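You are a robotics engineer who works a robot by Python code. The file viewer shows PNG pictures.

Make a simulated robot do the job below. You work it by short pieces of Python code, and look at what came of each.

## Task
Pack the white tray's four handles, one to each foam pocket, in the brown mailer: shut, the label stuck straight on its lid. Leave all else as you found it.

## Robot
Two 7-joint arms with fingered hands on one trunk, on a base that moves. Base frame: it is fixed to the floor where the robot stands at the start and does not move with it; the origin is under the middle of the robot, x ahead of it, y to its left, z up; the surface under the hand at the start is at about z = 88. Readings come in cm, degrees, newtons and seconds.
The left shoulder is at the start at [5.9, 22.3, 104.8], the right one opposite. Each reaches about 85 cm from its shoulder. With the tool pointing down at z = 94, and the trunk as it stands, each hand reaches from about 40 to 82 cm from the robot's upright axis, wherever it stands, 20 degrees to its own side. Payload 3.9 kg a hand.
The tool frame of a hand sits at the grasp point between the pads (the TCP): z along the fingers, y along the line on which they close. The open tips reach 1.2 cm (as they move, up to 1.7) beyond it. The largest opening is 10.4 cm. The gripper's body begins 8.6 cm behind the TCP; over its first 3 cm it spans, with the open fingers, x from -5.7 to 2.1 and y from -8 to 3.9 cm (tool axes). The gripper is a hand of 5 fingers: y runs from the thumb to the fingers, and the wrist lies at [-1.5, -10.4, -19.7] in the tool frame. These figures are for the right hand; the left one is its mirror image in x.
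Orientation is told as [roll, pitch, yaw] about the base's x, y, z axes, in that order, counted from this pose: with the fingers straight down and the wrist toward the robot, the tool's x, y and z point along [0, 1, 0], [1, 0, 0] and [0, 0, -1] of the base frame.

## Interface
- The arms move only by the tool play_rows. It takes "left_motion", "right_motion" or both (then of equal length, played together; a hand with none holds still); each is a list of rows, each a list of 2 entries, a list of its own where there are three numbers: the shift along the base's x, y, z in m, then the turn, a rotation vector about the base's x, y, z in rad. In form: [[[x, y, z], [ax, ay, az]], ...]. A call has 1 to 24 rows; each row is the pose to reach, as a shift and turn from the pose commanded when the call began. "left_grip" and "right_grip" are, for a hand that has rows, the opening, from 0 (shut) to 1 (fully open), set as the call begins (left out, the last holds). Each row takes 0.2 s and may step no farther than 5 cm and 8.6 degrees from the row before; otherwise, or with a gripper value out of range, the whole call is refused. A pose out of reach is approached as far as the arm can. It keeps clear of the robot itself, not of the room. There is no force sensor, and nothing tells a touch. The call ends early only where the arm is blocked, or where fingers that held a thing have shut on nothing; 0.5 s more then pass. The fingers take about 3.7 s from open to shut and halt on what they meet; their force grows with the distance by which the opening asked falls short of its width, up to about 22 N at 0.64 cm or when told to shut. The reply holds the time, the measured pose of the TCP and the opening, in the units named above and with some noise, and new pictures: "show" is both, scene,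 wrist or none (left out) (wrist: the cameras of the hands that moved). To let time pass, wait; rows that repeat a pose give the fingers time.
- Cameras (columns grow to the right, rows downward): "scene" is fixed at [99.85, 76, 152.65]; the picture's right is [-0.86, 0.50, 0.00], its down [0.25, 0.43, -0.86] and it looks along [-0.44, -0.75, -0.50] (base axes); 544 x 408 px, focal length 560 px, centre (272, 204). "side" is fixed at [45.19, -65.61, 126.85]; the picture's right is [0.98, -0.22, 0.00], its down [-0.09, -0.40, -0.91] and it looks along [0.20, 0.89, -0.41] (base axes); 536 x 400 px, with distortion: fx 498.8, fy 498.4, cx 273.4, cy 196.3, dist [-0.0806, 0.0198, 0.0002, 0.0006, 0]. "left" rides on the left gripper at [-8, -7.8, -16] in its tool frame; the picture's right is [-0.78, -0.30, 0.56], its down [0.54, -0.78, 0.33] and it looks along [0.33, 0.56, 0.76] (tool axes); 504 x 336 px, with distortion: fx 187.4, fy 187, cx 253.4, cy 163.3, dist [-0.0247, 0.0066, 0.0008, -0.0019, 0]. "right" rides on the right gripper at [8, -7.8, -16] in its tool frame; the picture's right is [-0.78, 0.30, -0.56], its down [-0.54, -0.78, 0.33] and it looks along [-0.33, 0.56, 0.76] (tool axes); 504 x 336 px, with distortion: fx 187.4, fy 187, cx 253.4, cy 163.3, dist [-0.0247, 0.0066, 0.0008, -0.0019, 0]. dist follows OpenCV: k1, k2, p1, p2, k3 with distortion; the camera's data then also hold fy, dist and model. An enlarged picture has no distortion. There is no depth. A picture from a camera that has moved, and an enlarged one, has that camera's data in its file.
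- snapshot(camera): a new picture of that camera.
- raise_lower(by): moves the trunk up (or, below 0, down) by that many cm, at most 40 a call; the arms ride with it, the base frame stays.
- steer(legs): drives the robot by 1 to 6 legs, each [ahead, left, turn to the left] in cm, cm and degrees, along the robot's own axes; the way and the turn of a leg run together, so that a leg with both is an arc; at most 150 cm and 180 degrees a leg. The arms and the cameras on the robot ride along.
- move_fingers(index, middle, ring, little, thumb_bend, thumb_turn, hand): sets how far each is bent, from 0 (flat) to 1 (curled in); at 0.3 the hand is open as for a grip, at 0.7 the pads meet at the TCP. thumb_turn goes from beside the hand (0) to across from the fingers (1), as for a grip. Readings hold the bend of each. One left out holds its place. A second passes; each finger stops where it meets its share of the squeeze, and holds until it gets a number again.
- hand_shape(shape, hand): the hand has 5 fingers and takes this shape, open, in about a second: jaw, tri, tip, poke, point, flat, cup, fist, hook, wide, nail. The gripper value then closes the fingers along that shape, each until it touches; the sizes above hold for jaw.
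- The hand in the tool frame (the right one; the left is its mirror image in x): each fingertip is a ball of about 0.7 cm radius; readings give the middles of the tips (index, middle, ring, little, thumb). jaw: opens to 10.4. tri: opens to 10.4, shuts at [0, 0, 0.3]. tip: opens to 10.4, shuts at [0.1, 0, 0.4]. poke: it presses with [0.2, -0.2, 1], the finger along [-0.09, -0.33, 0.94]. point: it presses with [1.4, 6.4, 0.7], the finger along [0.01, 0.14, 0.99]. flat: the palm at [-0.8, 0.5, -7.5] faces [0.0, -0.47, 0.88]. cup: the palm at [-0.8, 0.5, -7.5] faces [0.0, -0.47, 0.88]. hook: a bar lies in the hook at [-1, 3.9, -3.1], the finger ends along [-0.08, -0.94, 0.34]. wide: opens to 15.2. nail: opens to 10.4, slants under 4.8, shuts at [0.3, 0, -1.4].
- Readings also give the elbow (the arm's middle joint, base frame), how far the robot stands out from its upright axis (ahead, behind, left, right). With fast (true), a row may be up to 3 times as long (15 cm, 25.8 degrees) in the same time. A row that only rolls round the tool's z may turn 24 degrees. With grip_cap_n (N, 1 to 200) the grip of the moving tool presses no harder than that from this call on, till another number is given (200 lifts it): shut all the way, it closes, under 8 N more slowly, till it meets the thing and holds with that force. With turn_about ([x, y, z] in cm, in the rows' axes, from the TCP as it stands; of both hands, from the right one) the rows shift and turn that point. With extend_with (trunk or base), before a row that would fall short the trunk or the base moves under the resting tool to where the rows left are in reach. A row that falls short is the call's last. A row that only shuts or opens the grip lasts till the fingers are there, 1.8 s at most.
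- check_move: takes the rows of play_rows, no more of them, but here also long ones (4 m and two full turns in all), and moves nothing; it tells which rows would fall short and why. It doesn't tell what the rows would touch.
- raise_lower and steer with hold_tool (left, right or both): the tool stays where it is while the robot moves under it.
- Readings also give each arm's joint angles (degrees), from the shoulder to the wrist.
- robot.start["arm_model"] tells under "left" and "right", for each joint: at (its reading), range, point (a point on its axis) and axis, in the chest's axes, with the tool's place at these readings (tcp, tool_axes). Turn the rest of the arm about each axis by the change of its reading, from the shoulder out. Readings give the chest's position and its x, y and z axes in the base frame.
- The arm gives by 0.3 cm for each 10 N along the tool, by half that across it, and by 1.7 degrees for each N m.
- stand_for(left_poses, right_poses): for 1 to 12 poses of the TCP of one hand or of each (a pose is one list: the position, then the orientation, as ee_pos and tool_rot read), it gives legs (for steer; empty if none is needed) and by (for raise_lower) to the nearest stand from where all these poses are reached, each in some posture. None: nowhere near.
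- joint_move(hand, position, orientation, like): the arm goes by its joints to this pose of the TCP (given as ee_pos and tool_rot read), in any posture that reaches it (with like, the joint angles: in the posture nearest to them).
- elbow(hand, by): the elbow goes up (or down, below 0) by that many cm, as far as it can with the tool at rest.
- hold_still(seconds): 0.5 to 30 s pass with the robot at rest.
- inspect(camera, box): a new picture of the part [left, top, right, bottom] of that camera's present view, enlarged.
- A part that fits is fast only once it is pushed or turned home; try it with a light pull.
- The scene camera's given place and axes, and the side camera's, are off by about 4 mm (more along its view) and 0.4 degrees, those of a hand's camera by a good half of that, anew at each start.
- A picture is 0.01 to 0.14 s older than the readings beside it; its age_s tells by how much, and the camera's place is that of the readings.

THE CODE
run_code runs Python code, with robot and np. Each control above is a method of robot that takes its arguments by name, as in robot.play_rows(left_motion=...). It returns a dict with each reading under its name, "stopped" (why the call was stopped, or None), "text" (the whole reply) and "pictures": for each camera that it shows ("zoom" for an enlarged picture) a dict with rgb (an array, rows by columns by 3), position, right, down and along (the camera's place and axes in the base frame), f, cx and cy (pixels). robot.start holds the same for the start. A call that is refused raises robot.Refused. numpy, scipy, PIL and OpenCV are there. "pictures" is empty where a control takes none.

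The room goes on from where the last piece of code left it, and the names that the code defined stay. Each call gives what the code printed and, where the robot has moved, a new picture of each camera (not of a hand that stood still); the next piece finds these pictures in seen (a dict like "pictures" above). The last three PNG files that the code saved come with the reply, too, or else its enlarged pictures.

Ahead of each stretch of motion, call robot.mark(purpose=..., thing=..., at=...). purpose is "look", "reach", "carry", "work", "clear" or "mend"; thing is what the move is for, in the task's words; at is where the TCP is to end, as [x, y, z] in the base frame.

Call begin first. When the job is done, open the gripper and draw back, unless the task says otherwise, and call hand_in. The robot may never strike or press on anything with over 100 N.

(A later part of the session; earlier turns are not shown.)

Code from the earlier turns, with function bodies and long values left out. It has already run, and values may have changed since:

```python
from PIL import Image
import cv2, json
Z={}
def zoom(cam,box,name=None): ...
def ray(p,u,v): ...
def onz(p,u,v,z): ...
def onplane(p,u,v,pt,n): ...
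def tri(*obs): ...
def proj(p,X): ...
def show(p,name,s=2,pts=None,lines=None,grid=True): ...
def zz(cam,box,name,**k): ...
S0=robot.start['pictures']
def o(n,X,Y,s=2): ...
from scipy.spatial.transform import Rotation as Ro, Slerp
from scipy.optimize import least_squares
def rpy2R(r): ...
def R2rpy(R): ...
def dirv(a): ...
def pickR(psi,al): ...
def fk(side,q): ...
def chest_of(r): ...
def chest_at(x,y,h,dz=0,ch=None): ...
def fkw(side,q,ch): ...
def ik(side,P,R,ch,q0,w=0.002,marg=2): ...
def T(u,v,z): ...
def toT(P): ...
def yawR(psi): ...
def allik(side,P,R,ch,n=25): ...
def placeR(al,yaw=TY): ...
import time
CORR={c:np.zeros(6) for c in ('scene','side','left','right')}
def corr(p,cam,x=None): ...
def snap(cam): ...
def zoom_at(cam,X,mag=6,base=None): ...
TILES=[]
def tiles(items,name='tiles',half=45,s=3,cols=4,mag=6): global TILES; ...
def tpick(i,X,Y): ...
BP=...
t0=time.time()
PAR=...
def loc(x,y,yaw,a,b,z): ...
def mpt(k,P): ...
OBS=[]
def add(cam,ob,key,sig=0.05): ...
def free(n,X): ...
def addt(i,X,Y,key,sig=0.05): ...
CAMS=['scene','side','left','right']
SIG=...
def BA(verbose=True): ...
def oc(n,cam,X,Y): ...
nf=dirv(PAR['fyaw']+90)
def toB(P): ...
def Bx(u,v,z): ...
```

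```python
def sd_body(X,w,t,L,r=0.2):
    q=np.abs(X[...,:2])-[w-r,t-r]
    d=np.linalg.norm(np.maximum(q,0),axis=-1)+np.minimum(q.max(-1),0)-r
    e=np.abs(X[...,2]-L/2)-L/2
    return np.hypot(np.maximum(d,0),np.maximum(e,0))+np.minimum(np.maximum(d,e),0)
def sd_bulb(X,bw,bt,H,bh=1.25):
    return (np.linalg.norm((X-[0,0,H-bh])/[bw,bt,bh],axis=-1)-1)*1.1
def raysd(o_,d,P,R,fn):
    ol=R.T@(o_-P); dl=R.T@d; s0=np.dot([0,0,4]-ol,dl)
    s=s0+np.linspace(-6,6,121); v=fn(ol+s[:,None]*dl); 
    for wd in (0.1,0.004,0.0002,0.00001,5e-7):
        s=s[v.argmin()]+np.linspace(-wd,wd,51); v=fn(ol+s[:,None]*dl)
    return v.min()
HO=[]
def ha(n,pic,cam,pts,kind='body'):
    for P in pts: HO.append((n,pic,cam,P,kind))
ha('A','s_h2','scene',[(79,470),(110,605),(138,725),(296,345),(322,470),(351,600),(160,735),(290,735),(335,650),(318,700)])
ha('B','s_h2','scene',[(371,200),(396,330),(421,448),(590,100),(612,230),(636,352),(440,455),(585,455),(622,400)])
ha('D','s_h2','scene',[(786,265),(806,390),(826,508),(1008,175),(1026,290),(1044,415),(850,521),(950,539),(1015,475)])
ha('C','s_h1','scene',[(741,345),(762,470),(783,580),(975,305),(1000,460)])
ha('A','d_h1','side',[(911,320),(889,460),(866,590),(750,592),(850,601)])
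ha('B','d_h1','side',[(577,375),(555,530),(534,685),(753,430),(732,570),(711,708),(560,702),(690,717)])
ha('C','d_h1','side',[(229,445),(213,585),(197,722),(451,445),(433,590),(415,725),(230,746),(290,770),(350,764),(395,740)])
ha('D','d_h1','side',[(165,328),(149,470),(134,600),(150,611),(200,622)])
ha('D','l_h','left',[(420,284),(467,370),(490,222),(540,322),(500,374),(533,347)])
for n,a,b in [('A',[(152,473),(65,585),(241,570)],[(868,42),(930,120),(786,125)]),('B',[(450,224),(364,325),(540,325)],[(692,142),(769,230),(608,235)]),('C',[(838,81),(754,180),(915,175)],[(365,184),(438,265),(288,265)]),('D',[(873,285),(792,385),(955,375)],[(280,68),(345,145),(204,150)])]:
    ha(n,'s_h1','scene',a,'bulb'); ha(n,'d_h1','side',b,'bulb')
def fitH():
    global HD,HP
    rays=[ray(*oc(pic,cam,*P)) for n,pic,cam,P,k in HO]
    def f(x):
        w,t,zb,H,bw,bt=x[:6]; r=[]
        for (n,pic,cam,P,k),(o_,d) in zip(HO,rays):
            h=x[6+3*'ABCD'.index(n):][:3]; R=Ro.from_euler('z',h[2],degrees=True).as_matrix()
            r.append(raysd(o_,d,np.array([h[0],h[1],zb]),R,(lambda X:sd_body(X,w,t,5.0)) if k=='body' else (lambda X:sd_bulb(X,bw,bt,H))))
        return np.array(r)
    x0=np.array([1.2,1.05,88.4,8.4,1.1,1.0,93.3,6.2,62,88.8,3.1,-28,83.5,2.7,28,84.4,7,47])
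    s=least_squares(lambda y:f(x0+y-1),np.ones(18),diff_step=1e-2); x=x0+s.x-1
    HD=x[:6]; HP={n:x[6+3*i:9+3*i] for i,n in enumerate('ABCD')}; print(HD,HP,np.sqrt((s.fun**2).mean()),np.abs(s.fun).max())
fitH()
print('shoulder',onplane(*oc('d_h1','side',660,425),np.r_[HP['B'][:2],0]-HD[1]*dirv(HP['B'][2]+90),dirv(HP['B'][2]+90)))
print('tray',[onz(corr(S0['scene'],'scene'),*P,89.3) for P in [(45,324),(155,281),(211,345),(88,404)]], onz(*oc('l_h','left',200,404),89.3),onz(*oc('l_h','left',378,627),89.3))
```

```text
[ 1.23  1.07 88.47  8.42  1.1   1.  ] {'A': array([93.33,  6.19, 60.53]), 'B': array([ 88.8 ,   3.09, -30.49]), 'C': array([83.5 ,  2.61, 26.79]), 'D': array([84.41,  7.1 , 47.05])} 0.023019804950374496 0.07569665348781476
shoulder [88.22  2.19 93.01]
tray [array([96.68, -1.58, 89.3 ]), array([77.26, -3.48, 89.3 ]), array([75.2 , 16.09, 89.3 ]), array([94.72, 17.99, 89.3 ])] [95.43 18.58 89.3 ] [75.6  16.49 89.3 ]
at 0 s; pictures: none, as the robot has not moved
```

```python
LAST=robot.start
def rep(r,sides=('left','right')):
    global LAST; LAST=r
    print('t',r['time_s'],'stopped',r['stopped'],'base',r['robot x, y, heading'],'chest',r['chest position'],'bow %.1f'%np.degrees(np.arcsin(-r['chest axes'][0][2])))
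    for s in sides: print(' ',s,r[s+'_ee_pos'],r[s+'_tool_rot'],'open',r[s+'_opening'],'q',r[s+'_joint angles'],'elbow',r[s+'_elbow'])
    return r
robot.mark(purpose='reach',thing='foam',at=[62.3,-43.4,89.9])
r=rep(robot.raise_lower(by=15)); print(r['text'])
```

```text
t 2.4 stopped None base [0.0, -0.15, -0.1] chest [-2.25, -0.02, 120.79] bow 1.2
  left [52.12, 20.45, 116.35] [-0.3, -0.1, 0.0] open 10.39 q [74.1, 32.1, -34.4, 102.0, 48.0, -112.0, 39.0] elbow [29.12, 38.86, 114.07]
  right [57.16, -24.31, 120.72] [0.0, 0.0, 0.1] open 10.37 q [99.5, 42.3, -66.0, 85.2, -111.1, 91.7, -142.0] elbow [26.39, -43.08, 125.21]
time_s: 2.4
left_ee_pos: [52.12, 20.45, 116.35]
left_tool_rot: [-0.3, -0.1, 0.0]
left_opening: 10.39
left_shape: jaw
left_bend: [0.3, 0.3, 0.3, 0.3, 0.3, 0.97]
left_fingertips: [[-0.59, 5.86, 0.33], [1.03, 5.89, 0.42], [2.79, 6.01, 0.03], [4.31, 5.69, -1.87], [0.01, -5.95, 0.24]]
left_joint angles: [74.1, 32.1, -34.4, 102.0, 48.0, -112.0, 39.0]
left_elbow: [29.12, 38.86, 114.07]
right_ee_pos: [57.16, -24.31, 120.72]
right_tool_rot: [0.0, 0.0, 0.1]
right_opening: 10.37
right_shape: jaw
right_bend: [0.3, 0.3, 0.3, 0.3, 0.3, 0.97]
right_fingertips: [[0.67, 5.84, 0.37], [-1.11, 5.9, 0.4], [-2.81, 5.88, 0.05], [-4.32, 5.71, -1.89], [0.04, -5.84, 0.2]]
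right_joint angles: [99.5, 42.3, -66.0, 85.2, -111.1, 91.7, -142.0]
right_elbow: [26.39, -43.08, 125.21]
trunk travel left (down, up): [-32.2, 6.9]
robot x, y, heading: [0.0, -0.15, -0.1]
stands out: [64.7, 35.3, 46.6, 50.8]
chest position: [-2.25, -0.02, 120.79]
chest axes: [[0.9998, 0.0, -0.0208], [0.0, 1.0, 0.0003], [0.0208, -0.0003, 0.9998]]
at 2 s; pictures: scene, right, left, side
```

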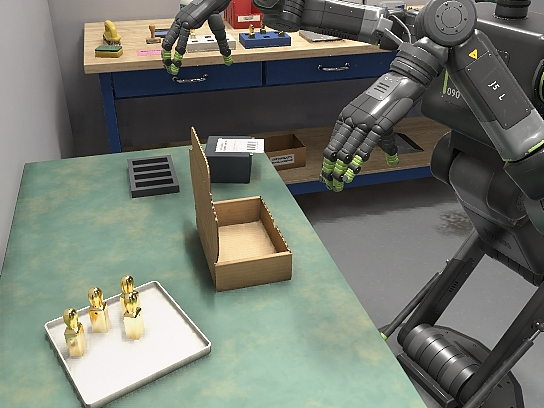

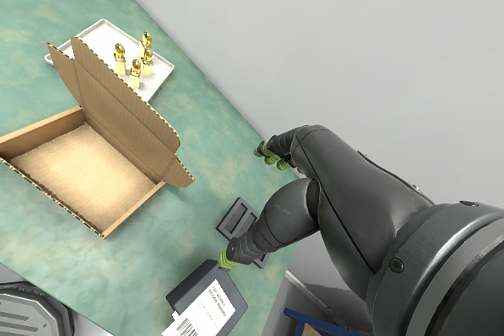

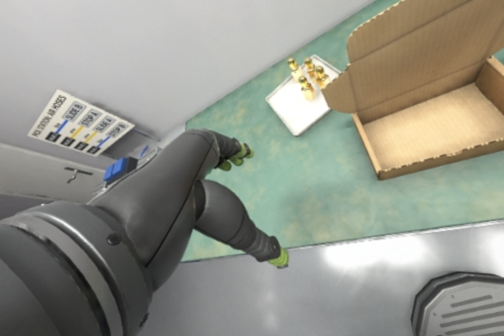

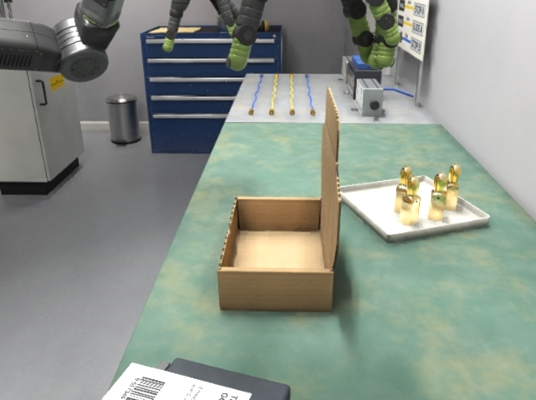

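```python
CH1=chest_of(LAST)
r=rep(robot.steer(legs=[[12,0,0]]))
ch=chest_of(r)
def Fm(u,v,z): return loc(PAR['fx'],PAR['fy'],PAR['fyaw'],u,v,z)
q0=np.array(r['right_joint angles'])
for z in (100,112):
    q1,e=ik('right',Fm(-1.3,0,z),yawR(PAR['fyaw']+90),ch,[80,55,-45,57,110,-85,-78]); print(z,q1,e)
    for s in np.linspace(0,1,9):
        p,R,pts=fkw('right',q0+(q1-q0)*s,ch); print(p,pts[3],pts[5])
```

```text
t 4.5 stopped None base [11.81, 0.12, 0.1] chest [9.58, -0.02, 120.83] bow 1.1
  left [63.82, 20.5, 116.58] [0.0, 0.0, 0.1] open 10.39 q [74.5, 32.0, -34.6, 101.8, 48.1, -112.4, 38.9] elbow [41.07, 38.78, 114.13]
  right [68.9, -24.24, 120.79] [0.0, 0.0, 0.1] open 10.37 q [99.6, 42.3, -65.9, 85.1, -111.0, 91.9, -142.0] elbow [38.51, -43.14, 125.28]
100 [ 70.27  57.92 -53.29  57.78 106.98 -92.25 -76.76] 6.151932832167091e-05
[ 68.63 -24.31 121.05] [ 38.39 -42.99 125.39] [ 58.11 -25.84 140.74]
[ 68.6  -14.6  123.96] [ 37.9  -43.86 123.76] [ 59.9  -29.16 138.54]
[ 69.88 -12.05 133.73] [ 37.27 -44.71 122.22] [ 61.32 -32.58 136.11]
[ 74.8  -19.95 142.74] [ 36.52 -45.53 120.77] [ 62.35 -36.08 133.51]
[ 81.22 -34.86 142.77] [ 35.66 -46.32 119.42] [ 62.95 -39.63 130.78]
[ 84.5  -48.61 131.69] [ 34.69 -47.09 118.19] [ 63.11 -43.22 127.98]
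[ 81.52 -54.13 115.31] [ 33.64 -47.82 117.08] [ 62.83 -46.8  125.16]
[ 72.97 -50.53 102.85] [ 32.51 -48.53 116.1 ] [ 62.1  -50.35 122.39]
[ 62.1  -43.36 100.  ] [ 31.31 -49.2  115.26] [ 60.93 -53.84 119.72]
112 [  85.95   55.02  -52.89   53.19  104.62 -104.97  -70.05] 0.0003322266201559289
[ 68.63 -24.31 121.05] [ 38.39 -42.99 125.39] [ 58.11 -25.84 140.74]
[ 69.08 -14.32 126.38] [ 37.92 -43.71 124.62] [ 59.47 -29.11 140.14]
[ 70.12 -12.29 138.73] [ 37.4  -44.41 123.88] [ 60.57 -32.5  139.37]
[ 74.03 -21.51 149.86] [ 36.84 -45.09 123.17] [ 61.4  -36.   138.42]
[ 79.39 -37.61 151.17] [ 36.23 -45.75 122.5 ] [ 61.93 -39.55 137.32]
[ 82.45 -51.32 140.77] [ 35.59 -46.4  121.87] [ 62.16 -43.15 136.08]
[ 80.3  -55.48 125.15] [ 34.92 -47.03 121.27] [ 62.07 -46.75 134.72]
[ 72.8  -50.47 113.87] [ 34.2  -47.64 120.72] [ 61.66 -50.32 133.26]
[ 62.1  -43.36 112.  ] [ 33.46 -48.22 120.21] [ 60.93 -53.84 131.72]
at 4 s; pictures: scene, right, left, side
```

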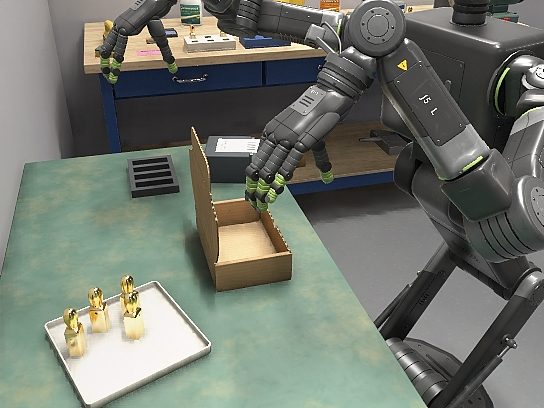

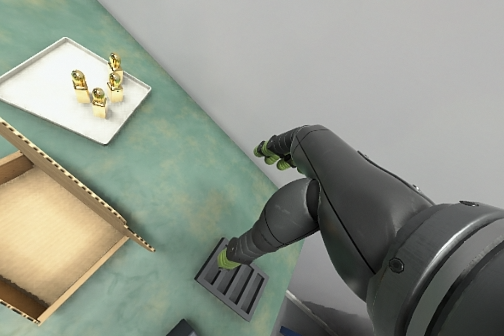

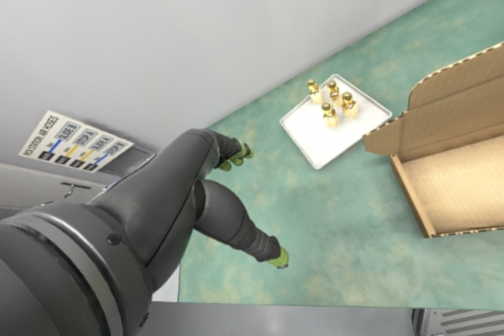

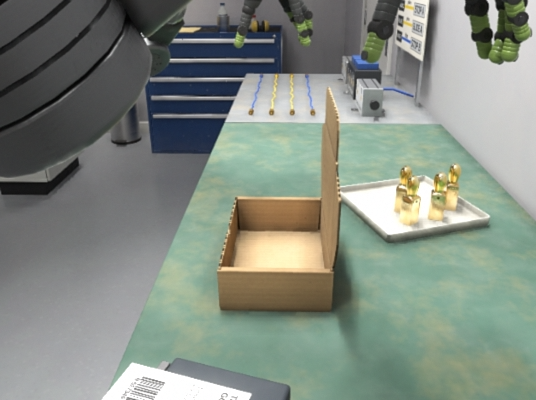

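```python
def read():
    global LAST; LAST=robot.snapshot(camera='side'); return LAST
def pose(side,r=None):
    r=r or LAST; return np.array(r[side+'_ee_pos'],float),rpy2R(r[side+'_tool_rot'])
for i in range(3): r=read(); print(r.get('right_ee_pos'),r.get('right_tool_rot'),r.get('time_s'))
from scipy.ndimage import gaussian_filter1d
def densify(seqs,step,ang,blend):
    # seqs: per hand list of (P,R), equal lengths; returns per hand list of rows poses
    n=len(seqs[0]); w=np.zeros(n-1)
    st=np.broadcast_to(step,(n-1,))
    for S in seqs:
        for i in range(n-1):
            w[i]=max(w[i],np.linalg.norm(S[i+1][0]-S[i][0])/st[i],np.degrees(Ro.from_matrix(S[i+1][1]@S[i][1].T).magnitude())/ang,1e-3)
    s=np.r_[0,np.cumsum(w)]; N=int(np.ceil(s[-1]+1.0)) if s[-1]>1 else 1
    sp=np.ones(N)
    if N>=3: sp[0]=sp[-1]=0.5
    tt=np.minimum(np.cumsum(sp)/sp.sum()*s[-1],s[-1]); out=[]
    for S in seqs:
        sl=Slerp(s,Ro.from_matrix([a[1] for a in S])); PP=np.array([a[0] for a in S]); rows=[]
        for t in tt:
            b=min(blend,t,s[-1]-t); ts=np.clip(t+np.linspace(-b,b,9),0,s[-1])
            rows.append((np.array([np.interp(ts,s,PP[:,k]).mean() for k in range(3)]),sl(ts).mean().as_matrix()))
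        out.append(rows)
    return out
CMD={}
def go(left=None,right=None,step=3.5,ang=7.5,blend=1.0,dry=False,frm='meas',**kw):
    W={s:w for s,w in (('left',left),('right',right)) if w is not None}
    st={s:(CMD[s] if frm=='cmd' else pose(s)) for s in W}
    rows=dict(zip(W,densify([[st[s]]+[(np.array(P,float),R) for P,R in W[s]] for s in W],step,ang,blend)))
    N=len(next(iter(rows.values())))
    if dry=='rows': return rows
    def mk(s,L,ref): return [[[float(x) for x in (P-ref[0])/100],[float(x) for x in Ro.from_matrix(R@ref[1].T).as_rotvec()]] for P,R in L]
    if dry:
        idx=np.unique(np.linspace(0,N-1,min(N,24)).round().astype(int))
        r=robot.check_move(**{s+'_motion':mk(s,[rows[s][i] for i in idx],st[s]) for s in W}); print(N,'rows:',r['text']); return r
    nc=int(np.ceil(N/24)); ref=dict(st)
    for part in np.array_split(np.arange(N),nc):
        r=robot.play_rows(**{s+'_motion':mk(s,[rows[s][i] for i in part],ref[s]) for s in W},**kw)
        for s in W: ref[s]=CMD[s]=rows[s][part[-1]]
        if r['stopped']: break
    rep(r,list(W))
    for s in W:
        P,R=pose(s); print('  rows',N,'err',P-W[s][-1][0],np.degrees(Ro.from_matrix(R@W[s][-1][1].T).as_rotvec()))
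    return r
hp=lambda n:mpt(('free','h'+n),PAR)
tiles([('right',k+'i',mpt(('box',k,'i'),PAR)) for k in ('RF','RB')]+[('right','f',mpt(('foam',)+k,PAR)) for k in ((1,1,1),(-1,1,1),(-1,-1,1),(1,-1,1))]+[('left',k+'i',mpt(('box',k,'i'),PAR)) for k in ('LF','LB')]+[('right',n,hp(n)) for n in 'ABCD']+[('left',n,hp(n)) for n in 'ABCD'],half=67,s=2)
```

```text
None None None
None None None
None None None
at 4 s; pictures: tiles.png
```

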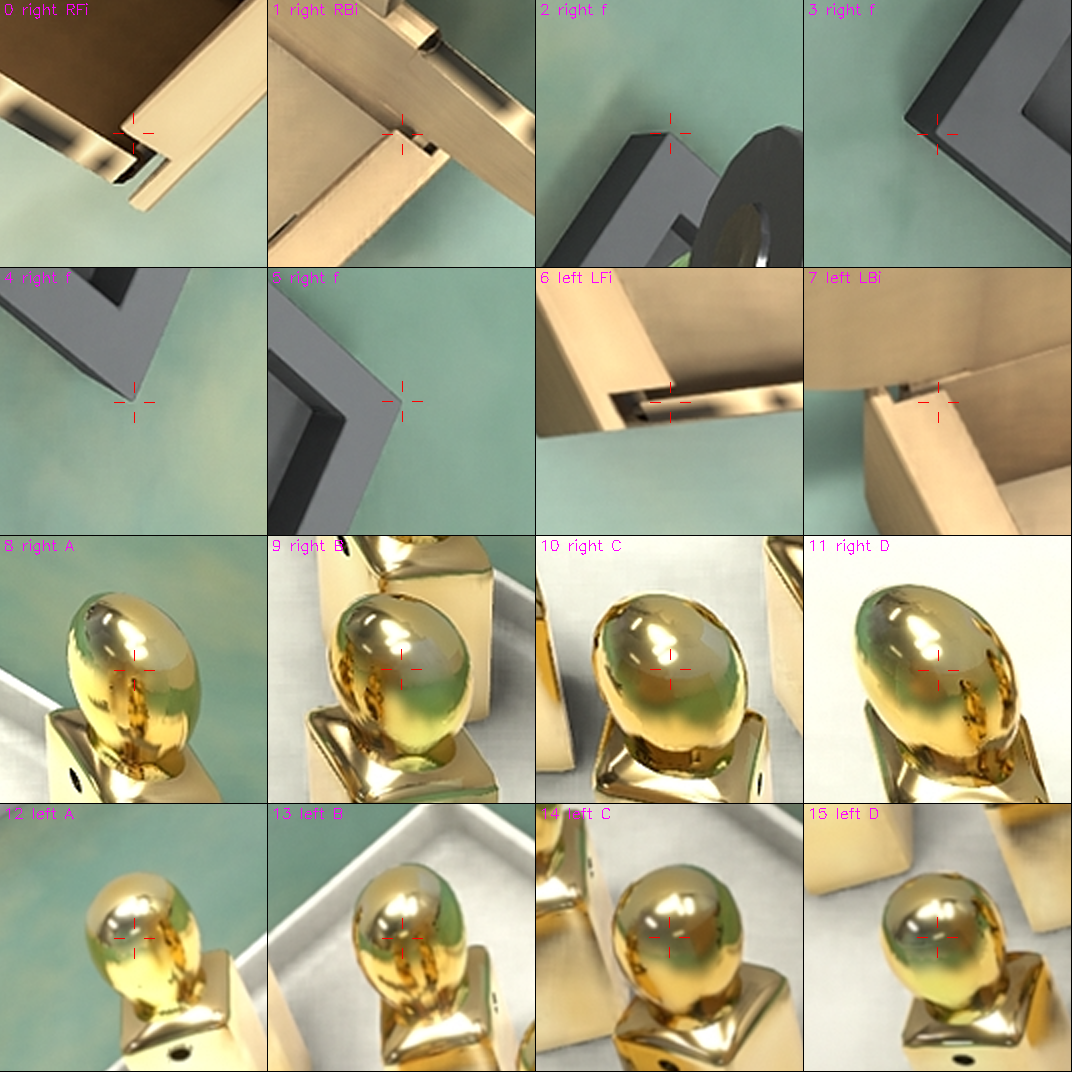

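```python
for i,X,Y,k in [(0,120,127,('box','RF','i')),(1,395,130,('box','RB','i')),(2,670,132,('foam',1,1,1)),(3,935,133,('foam',-1,1,1)),(4,133,402,('foam',-1,-1,1)),(5,402,402,('foam',1,-1,1)),(6,676,385,('box','LF','i')),(7,943,388,('box','LB','i'))]: addt(i,X,Y,k,0.09)
for i,X,Y in [(8,132,665),(9,399,664),(10,669,667),(11,934,660),(12,141,933),(13,409,928),(14,677,930),(15,941,936)]: addt(i,X,Y,('free','h'+TILES[i]['lab']),0.12)
BA()
MOUNT={}
for s in ('left','right'):
    P,R=pose(s,robot.start); p=S0[s]; MOUNT[s]=(R.T@(p['position']-P),R.T@np.stack([p['right'],p['down'],p['along']],1)); print(MOUNT[s])
def pose_from_pic(side,p):
    A=np.stack([p['right'],p['down'],p['along']],1); R=Ro.from_matrix(A@MOUNT[side][1].T).as_matrix(); return p['position']-R@MOUNT[side][0],R
for t in TILES[:8]:
    P,R=pose_from_pic(t['cam'],t['p']); print(P,R2rpy(R))
def pose(side,r=None,n=1):
    if r is not None: return np.array(r[side+'_ee_pos'],float),rpy2R(r[side+'_tool_rot'])
    L=[pose_from_pic(side,snap(side)) for i in range(n)]
    return np.mean([a[0] for a in L],0),Ro.from_matrix([a[1] for a in L]).mean().as_matrix()
r=go(right=[([64,-42,119],yawR(15))],dry=True); print(r.keys())
```

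```text
scene [ 0.35  0.23 -0.29 -0.19  0.05 -0.46] [0.24 0.22 0.31 0.09 0.1  0.09]
side [-0.04 -0.13 -0.09 -0.03 -0.05  0.09] [0.21 0.21 0.24 0.14 0.13 0.13]
left [-0.08 -0.13 -0.37 -0.09 -0.24  0.14] [0.16 0.15 0.2  0.14 0.17 0.14]
right [-0.05  0.08  0.54 -0.22  0.13  0.07] [0.15 0.15 0.2  0.13 0.12 0.09]
bx=58.95(0.16), by=-5.18(0.15), byaw=-14.18(0.13), ba=7.03(0.03), bb=10.97(0.05), bzt=93.98(0.17), bai=6.64(0.03), bbi=10.11(0.05), bab=6.92(0.04), z0=88.01(0.18), fx=63.40(0.19), fy=-43.77(0.19), fyaw=-14.58(0.12), fa=5.48(0.02), fb=8.56(0.03), fh=1.94(0.03), pa=4.38(0.01), pb=1.33(0.02), pp=3.99(0.02), lx=42.99(0.18), ly=-36.10(0.19), lyaw=-30.74(0.28), la=5.71(0.03), lb=3.82(0.06), lz=95.50(0.18), hAX=93.37(0.20), hAY=6.23(0.19), hAZ=95.70(0.19), hBX=88.85(0.20), hBY=3.11(0.19), hBZ=95.62(0.19), hCX=83.55(0.19), hCY=2.62(0.18), hCZ=95.71(0.18), hDX=84.42(0.19), hDY=7.08(0.18), hDZ=95.75(0.18)
rms 0.3620514001376505 [(14, 'right', ('box', 'RF', 'o'), 1.5), (81, 'left', ('box', 'LB', 'i'), 1.1), (64, 'right', ('foam', -1, 1, 1), 1.0), (16, 'left', ('box', 'LF', 'o'), 0.9), (74, 'right', ('box', 'RF', 'i'), 0.9)]
(array([ -7.94,  -7.85, -15.96]), array([[-0.78,  0.53,  0.34],
       [-0.3 , -0.78,  0.55],
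       [ 0.56,  0.33,  0.76]]))
(array([  8.11,  -7.88, -16.06]), array([[-0.77, -0.54, -0.33],
       [ 0.3 , -0.78,  0.56],
       [-0.56,  0.33,  0.76]]))
[ 68.92 -24.26 120.83] [ 0.14 -0.13 -0.06]
[ 68.92 -24.26 120.83] [ 0.14 -0.13 -0.06]
[ 68.92 -24.26 120.83] [ 0.14 -0.13 -0.06]
[ 68.92 -24.26 120.83] [ 0.14 -0.13 -0.06]
[ 68.92 -24.26 120.83] [ 0.14 -0.13 -0.06]
[ 68.92 -24.26 120.83] [ 0.14 -0.13 -0.06]
[ 64.02  20.43 116.45] [-0.16 -0.09  0.  ]
[ 64.02  20.43 116.45] [-0.16 -0.09  0.  ]
7 rows: right hand would fall short: row 6, 7 (row 6: joint 7 at its end (1 is at the shoulder); short by 1.4 cm and 1.0 degrees; another posture of the arm reaches the last pose; with extend_with the robot looks for a place from which the rows are in reach)
right fingertips at the last pose, as now bent (base frame): [[69.4, -39.9, 118.8], [69.9, -41.5, 118.7], [70.3, -43.2, 119.1], [70.5, -44.7, 121.0], [58.2, -43.5, 118.9]]
dict_keys(['stopped', 'text', 'right hand would fall short', 'right fingertips at the last pose, as now bent (base frame)', 'pictures'])
at 4 s; pictures: scene, side
```

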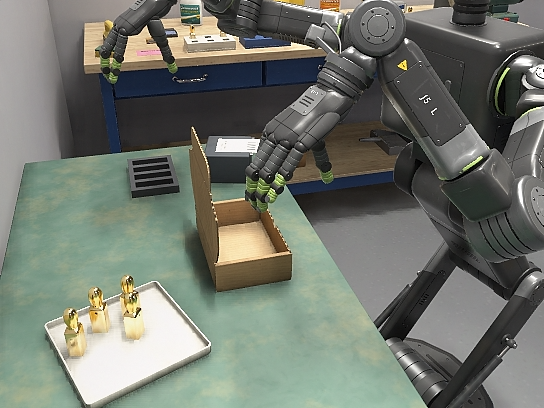

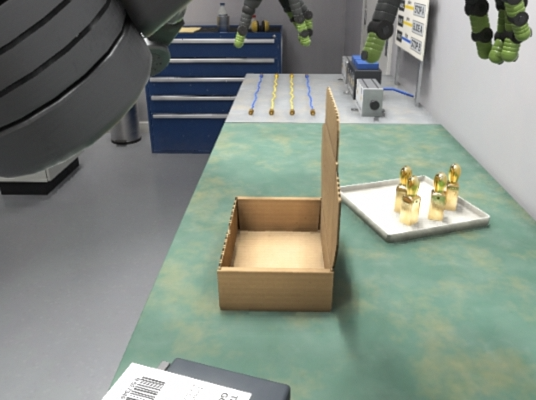

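```python
Ar=Ro.from_matrix(np.array([[-0.7761,0.2966,-0.5565],[-0.5342,-0.7781,0.3304],[-0.3351,0.5538,0.7623]]).T).as_matrix()
Al=np.diag([-1,1,1])@Ar@np.diag([-1,1,1])
MOUNT={'right':(np.array([8,-7.83,-16.]),Ar),'left':(np.array([-8,-7.83,-16.]),Al)}
print(Al,pose('left'),pose('right'))
W=[([65,-41,119],yawR(0))]
r=go(right=W,dry=True)
if 'would fall short' not in r['text']:
    robot.mark(purpose='reach',thing='foam',at=[62.1,-43.4,89.9])
    go(right=W)
    r=rep(robot.joint_move(hand='right',position=[float(x) for x in Fm(-1.3,0,104)],orientation=[0,0,PAR['fyaw']+90],like=[76,57,-53,56,106,-96,-74]))
```

```text
[[-0.78  0.53  0.34]
 [-0.3  -0.78  0.55]
 [ 0.56  0.33  0.76]] (array([ 64.02,  20.5 , 116.43]), array([[ 0.,  1.,  0.],
       [ 1., -0., -0.],
       [-0.,  0., -1.]])) (array([ 68.93, -24.13, 120.91]), array([[-0.,  1.,  0.],
       [ 1.,  0.,  0.],
       [ 0.,  0., -1.]]))
6 rows: every row is in reach
right fingertips at the last pose, as now bent (base frame): [[70.7, -40.5, 118.7], [70.8, -42.2, 118.6], [70.8, -43.9, 119.0], [70.6, -45.4, 120.9], [59.0, -41.1, 118.9]]
t 6.9 stopped None base [11.8, 0.12, 0.1] chest [9.59, -0.05, 120.76] bow 1.2
  right [64.84, -41.14, 119.04] [0.0, 0.0, 0.1] open 10.37 q [95.2, 62.9, -61.7, 85.4, -104.2, 87.2, -160.8] elbow [30.11, -50.38, 122.99]
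  rows 6 err [-0.19  0.01  0.2 ] [ 0.04 -0.14  0.17]
t 13.1 stopped None base [11.8, 0.12, 0.1] chest [9.62, -0.07, 120.74] bow 1.2
  left [63.9, 20.41, 116.61] [0.0, 0.1, 0.1] open 10.39 q [74.6, 31.9, -34.6, 101.7, 48.1, -112.4, 38.8] elbow [41.07, 38.78, 114.13]
  right [62.13, -43.44, 104.05] [0.2, -0.1, 75.4] open 10.37 q [73.7, 57.5, -49.9, 58.3, 105.0, -97.4, -73.2] elbow [31.93, -48.99, 116.37]
at 13 s; pictures: scene, right, side
```

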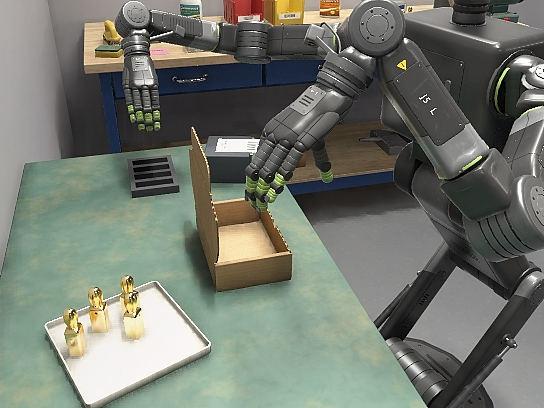

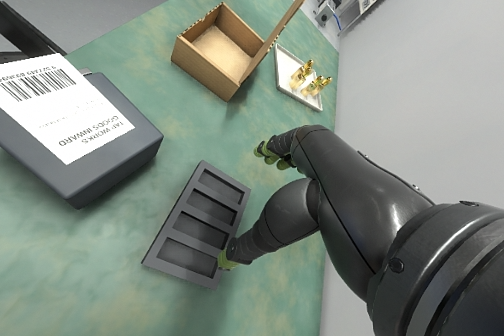

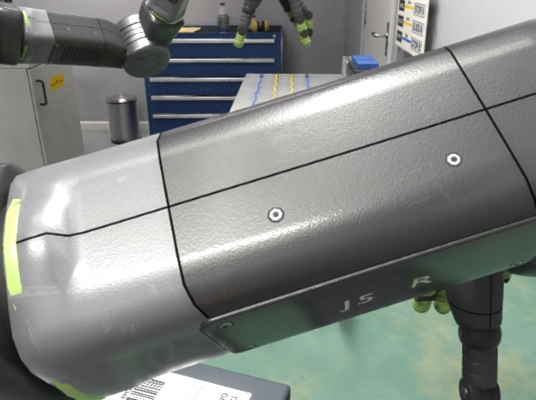

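```python
KS=[('foam',1,1,1),('foam',-1,1,1),('foam',-1,-1,1),('foam',1,-1,1),('lab',1,1),('lab',-1,1),('lab',1,-1),('box','RF','i'),('box','RB','i'),('box','LF','i'),('box','RF','b'),('box','RB','b')]
tiles([('right',str(k[1:]),mpt(k,PAR)) for k in KS],half=67,s=2)
print(pose('right'))
P,R=pose('right'); tips=P+np.array(LAST['right_fingertips'])@R.T
p=corr(robot.inspect(camera='scene',box=[85,45,205,135])['pictures']['zoom'],'scene'); show(p,'a',pts=tips)
P,R=pose('left'); tips=P+np.array(LAST['left_fingertips'])@R.T
p=corr(robot.inspect(camera='side',box=[225,0,325,70])['pictures']['zoom'],'side'); show(p,'b',pts=tips)
```

```text
(array([ 62.1 , -43.33, 104.06]), array([[-0.97,  0.25, -0.  ],
       [ 0.25,  0.97,  0.  ],
       [ 0.01,  0.  , -1.  ]]))
at 13 s; pictures: tiles.png, a.png, b.png
```

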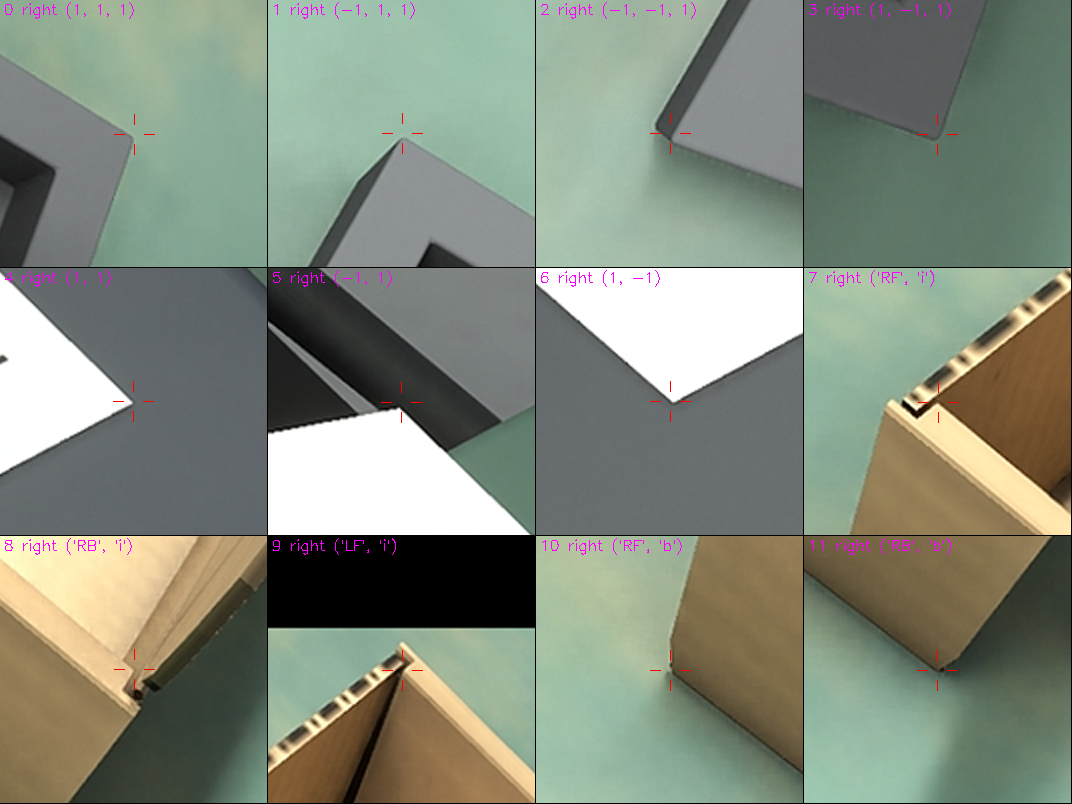

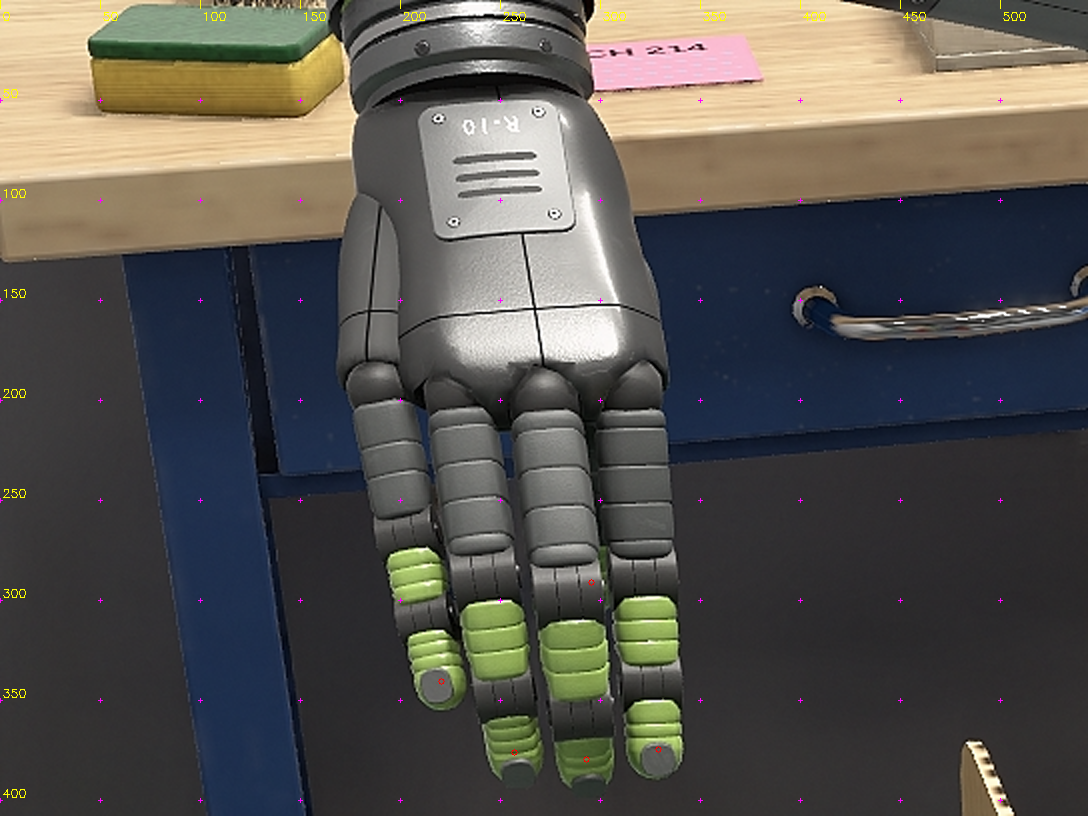

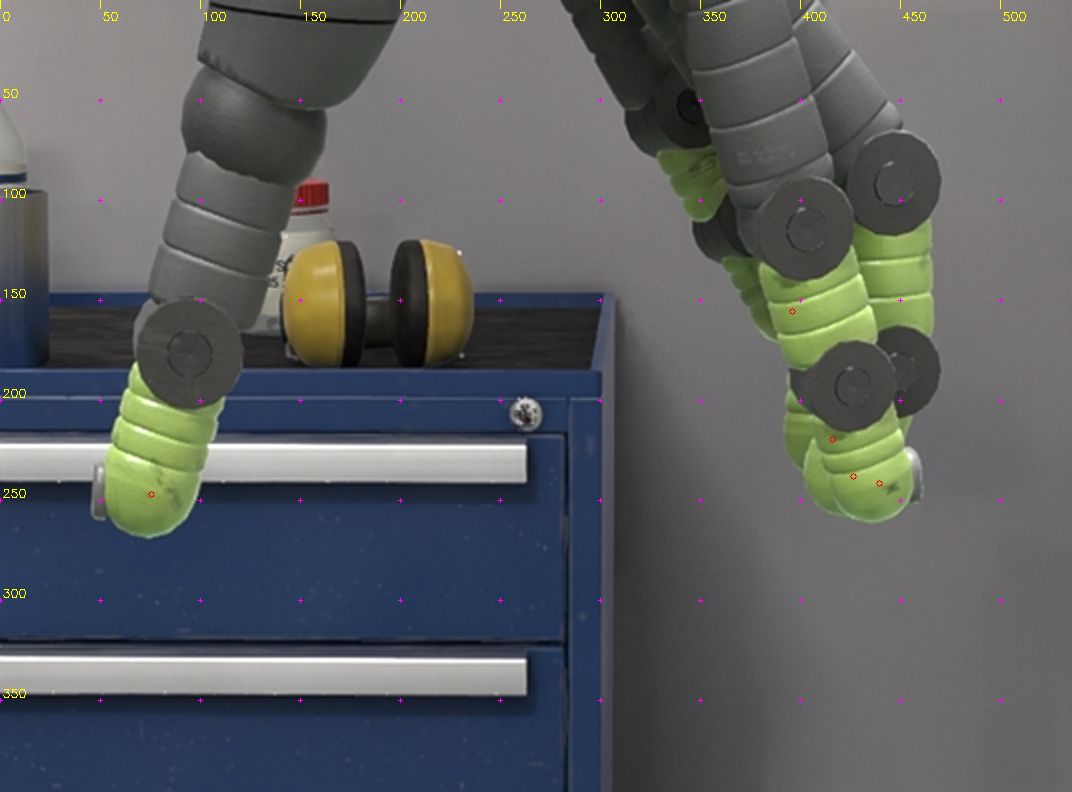

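```python
for i,(X,Y) in enumerate([(134,137),(403,136),(670,142),(937,140),(133,404),(400,407),(673,402),(937,403),(133,670),(403,669),(672,670),(939,668)]): addt(i,X,Y,KS[i],0.07)
BA()
Rf=yawR(PAR['fyaw']+90); FO=-1.6
robot.mark(purpose='reach',thing='foam',at=[float(x) for x in Fm(FO,0,89.85)])
r=go(right=[(Fm(FO,0,94),Rf),(Fm(FO,0,89.87),Rf)],step=[3,1.2],frm='meas')
P,R=pose('right'); print(P,R2rpy(R),Fm(FO,0,89.87))
p=corr(robot.inspect(camera='scene',box=[110,130,200,200])['pictures']['zoom'],'scene'); show(p,'a',s=1,grid=False)
```

```text
scene [ 0.35  0.23 -0.25 -0.19  0.04 -0.45] [0.22 0.2  0.26 0.08 0.09 0.09]
side [-0.03 -0.12 -0.07 -0.03 -0.04  0.1 ] [0.13 0.19 0.17 0.13 0.12 0.12]
left [-0.06 -0.15 -0.35 -0.09 -0.22  0.14] [0.13 0.13 0.16 0.13 0.16 0.13]
right [-0.04  0.04  0.56 -0.27  0.13  0.06] [0.11 0.08 0.15 0.08 0.1  0.08]
bx=58.97(0.06), by=-5.20(0.07), byaw=-14.18(0.11), ba=7.03(0.03), bb=10.95(0.04), bzt=93.97(0.16), bai=6.64(0.02), bbi=10.10(0.04), bab=6.91(0.03), z0=88.01(0.16), fx=63.41(0.04), fy=-43.79(0.05), fyaw=-14.57(0.11), fa=5.48(0.02), fb=8.57(0.03), fh=1.93(0.03), pa=4.38(0.01), pb=1.33(0.02), pp=3.99(0.02), lx=43.02(0.07), ly=-36.09(0.07), lyaw=-30.73(0.24), la=5.70(0.02), lb=3.81(0.04), lz=95.50(0.16), hAX=93.37(0.10), hAY=6.20(0.11), hAZ=95.69(0.18), hBX=88.86(0.09), hBY=3.08(0.10), hBZ=95.62(0.18), hCX=83.56(0.09), hCY=2.60(0.10), hCZ=95.70(0.17), hDX=84.43(0.09), hDY=7.06(0.10), hDZ=95.74(0.17)
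rms 0.3509730332377586 [(14, 'right', ('box', 'RF', 'o'), 1.5), (81, 'left', ('box', 'LB', 'i'), 1.1), (16, 'left', ('box', 'LF', 'o'), 1.0), (50, 'scene', ('lab', -1, 1), 1.0), (64, 'right', ('foam', -1, 1, 1), 1.0)]
t 15.1 stopped None base [11.8, 0.12, 0.1] chest [9.61, -0.08, 120.74] bow 1.2
  right [61.87, -43.53, 89.87] [-0.2, 0.1, 75.4] open 10.37 q [57.3, 55.3, -48.6, 55.0, 104.5, -84.6, -84.5] elbow [30.6, -48.39, 110.92]
  rows 8 err [-0.09  0.04 -0.  ] [-0.03 -0.18  0.01]
[ 61.77 -43.35  89.87] [-0.18 -0.01 75.44] [ 61.86 -43.39  89.87]
at 15 s; pictures: scene, right, side, a.png
```

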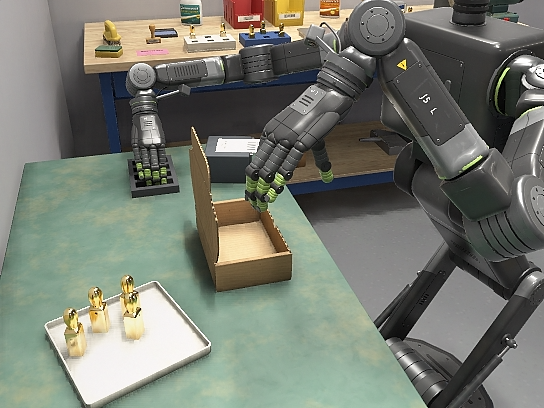

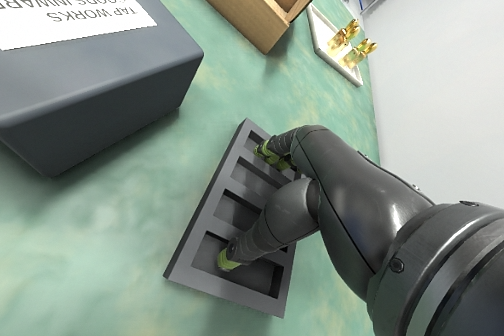

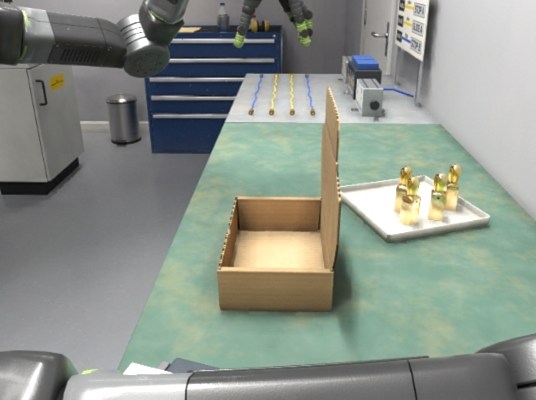

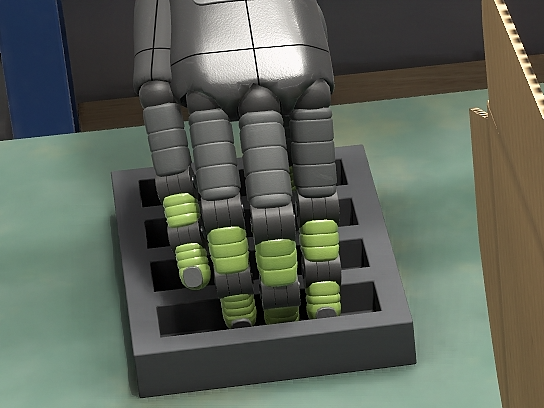

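```python
def grip(side,g,n=1,**kw):
    r=robot.play_rows(**{side+'_motion':[[[0,0,0],[0,0,0]]]*n,side+'_grip':g},**kw); rep(r,[side]); print('  tips',r[side+'_fingertips'],r[side+'_bend']); return r
r=grip('right',0.0,grip_cap_n=12)
if 8.5<r['right_opening']<9.8:
    robot.mark(purpose='carry',thing='foam',at=[float(x) for x in Bx(0.5+FO,0,90.2)])
    r=go(right=[(Fm(FO,0,93),Rf),(Fm(FO-3,1,99),Rf)],step=[1.5,3])
    print(r['right_fingertips'])
    Rb=yawR(PAR['byaw']+90)
    go(right=[(Bx(FO-0.5,-26,99.3),Rb),(Bx(FO-0.3,-6,98.5),Rb),(Bx(FO,0,98),Rb),(Bx(FO+.5,0,90.2),Rb)],dry=True)
```

```text
t 16.5 stopped None base [11.8, 0.12, 0.1] chest [9.61, -0.08, 120.74] bow 1.2
  right [61.88, -43.54, 89.9] [-0.2, 0.1, 75.4] open 8.68 q [57.4, 55.3, -48.6, 55.0, 104.5, -84.6, -84.5] elbow [30.6, -48.39, 110.92]
  tips [[0.62, 5.14, 0.35], [-1.16, 5.11, 0.43], [-2.85, 5.18, -0.04], [-4.24, 4.69, -1.4], [0.0, -5.2, 0.3]] [0.37, 0.36, 0.37, 0.41, 0.37, 0.98]
t 18.3 stopped None base [11.8, 0.12, 0.1] chest [9.6, -0.08, 120.8] bow 1.1
  right [59.21, -41.67, 98.95] [-0.3, 0.1, 75.4] open 8.72 q [61.4, 63.3, -47.3, 71.1, 107.6, -88.6, -71.3] elbow [28.11, -50.82, 113.91]
  rows 6 err [ 0.18  0.07 -0.05] [-0.03 -0.26  0.02]
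[[0.57, 5.07, 0.44], [-1.16, 5.11, 0.43], [-2.85, 5.18, -0.04], [-4.24, 4.69, -1.4], [-0.04, -5.31, 0.32]]
15 rows: every row is in reach
right fingertips at the last pose, as now bent (base frame): [[58.5, -0.2, 89.7], [60.2, -0.5, 89.7], [61.8, -0.9, 90.1], [63.1, -1.6, 91.5], [56.5, -10.3, 89.9]]
at 18 s; pictures: scene, right, side
```

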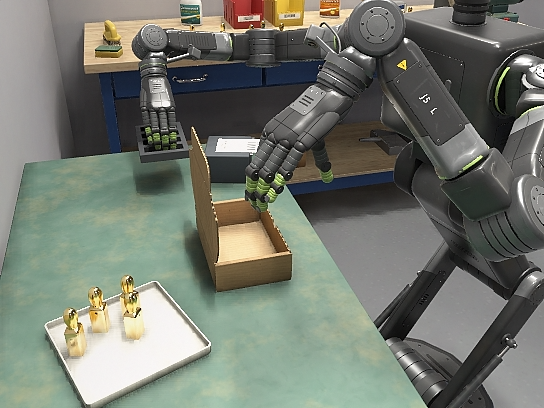

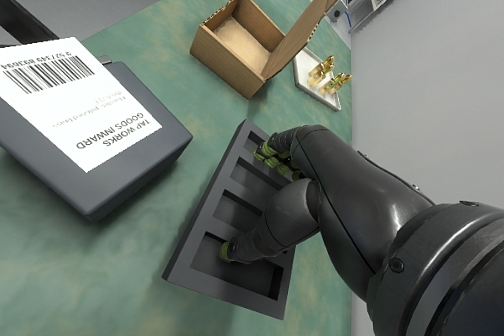

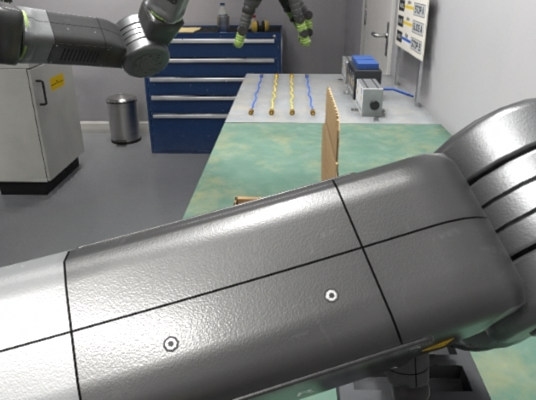

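```python
r=go(right=[(Bx(FO-0.5,-25,99.3),Rb),(Bx(FO-0.3,-6,98),Rb),(Bx(FO,0,97),Rb)])
def foam_lines(P,R):
    a,b,h=PAR['fa'],PAR['fb'],PAR['fh']; L=[]
    rect=lambda a,b,v,z:[P+R@np.array([x*a,v+y*b,z]) for x,y in ((1,1),(-1,1),(-1,-1),(1,-1),(1,1))]
    return [rect(a,b,0,0),rect(a,b,0,-h)]+[rect(PAR['pa'],PAR['pb'],(1.5-j)*PAR['pp'],0) for j in range(4)]
Rz=lambda a:Ro.from_euler('z',a,degrees=True).as_matrix()
P,R=pose('right'); Rfo=R@Rf.T@Rz(PAR['fyaw']); Pfo=P+R@Rf.T@(Fm(0,0,PAR['z0']+PAR['fh'])-[61.8,-43.4,89.87]); print(toB(Pfo))
def zshow(cam,box,name,**k):
    p=robot.inspect(camera=cam,box=box)['pictures']['zoom']; Z[name]=p; show(corr(p,cam),name,**k); return p
zshow('right',[130,90,370,330],'a',lines=foam_lines(Pfo,Rfo))
zshow('scene',[190,175,310,295],'b',lines=foam_lines(Pfo,Rfo))
```

```text
t 21.9 stopped None base [11.8, 0.12, 0.1] chest [9.68, 0.01, 120.79] bow 1.2
  right [57.53, -4.98, 96.99] [0.2, 0.4, 75.9] open 8.67 q [64.5, 33.9, -60.8, 100.0, 81.5, -71.3, -18.4] elbow [39.16, -39.42, 109.17]
  rows 13 err [ 0.13 -0.03  0.  ] [-0.16  0.26  0.09]
[ 0.2   0.03 97.07]
at 22 s; pictures: scene, right, side, a.png, b.png
```

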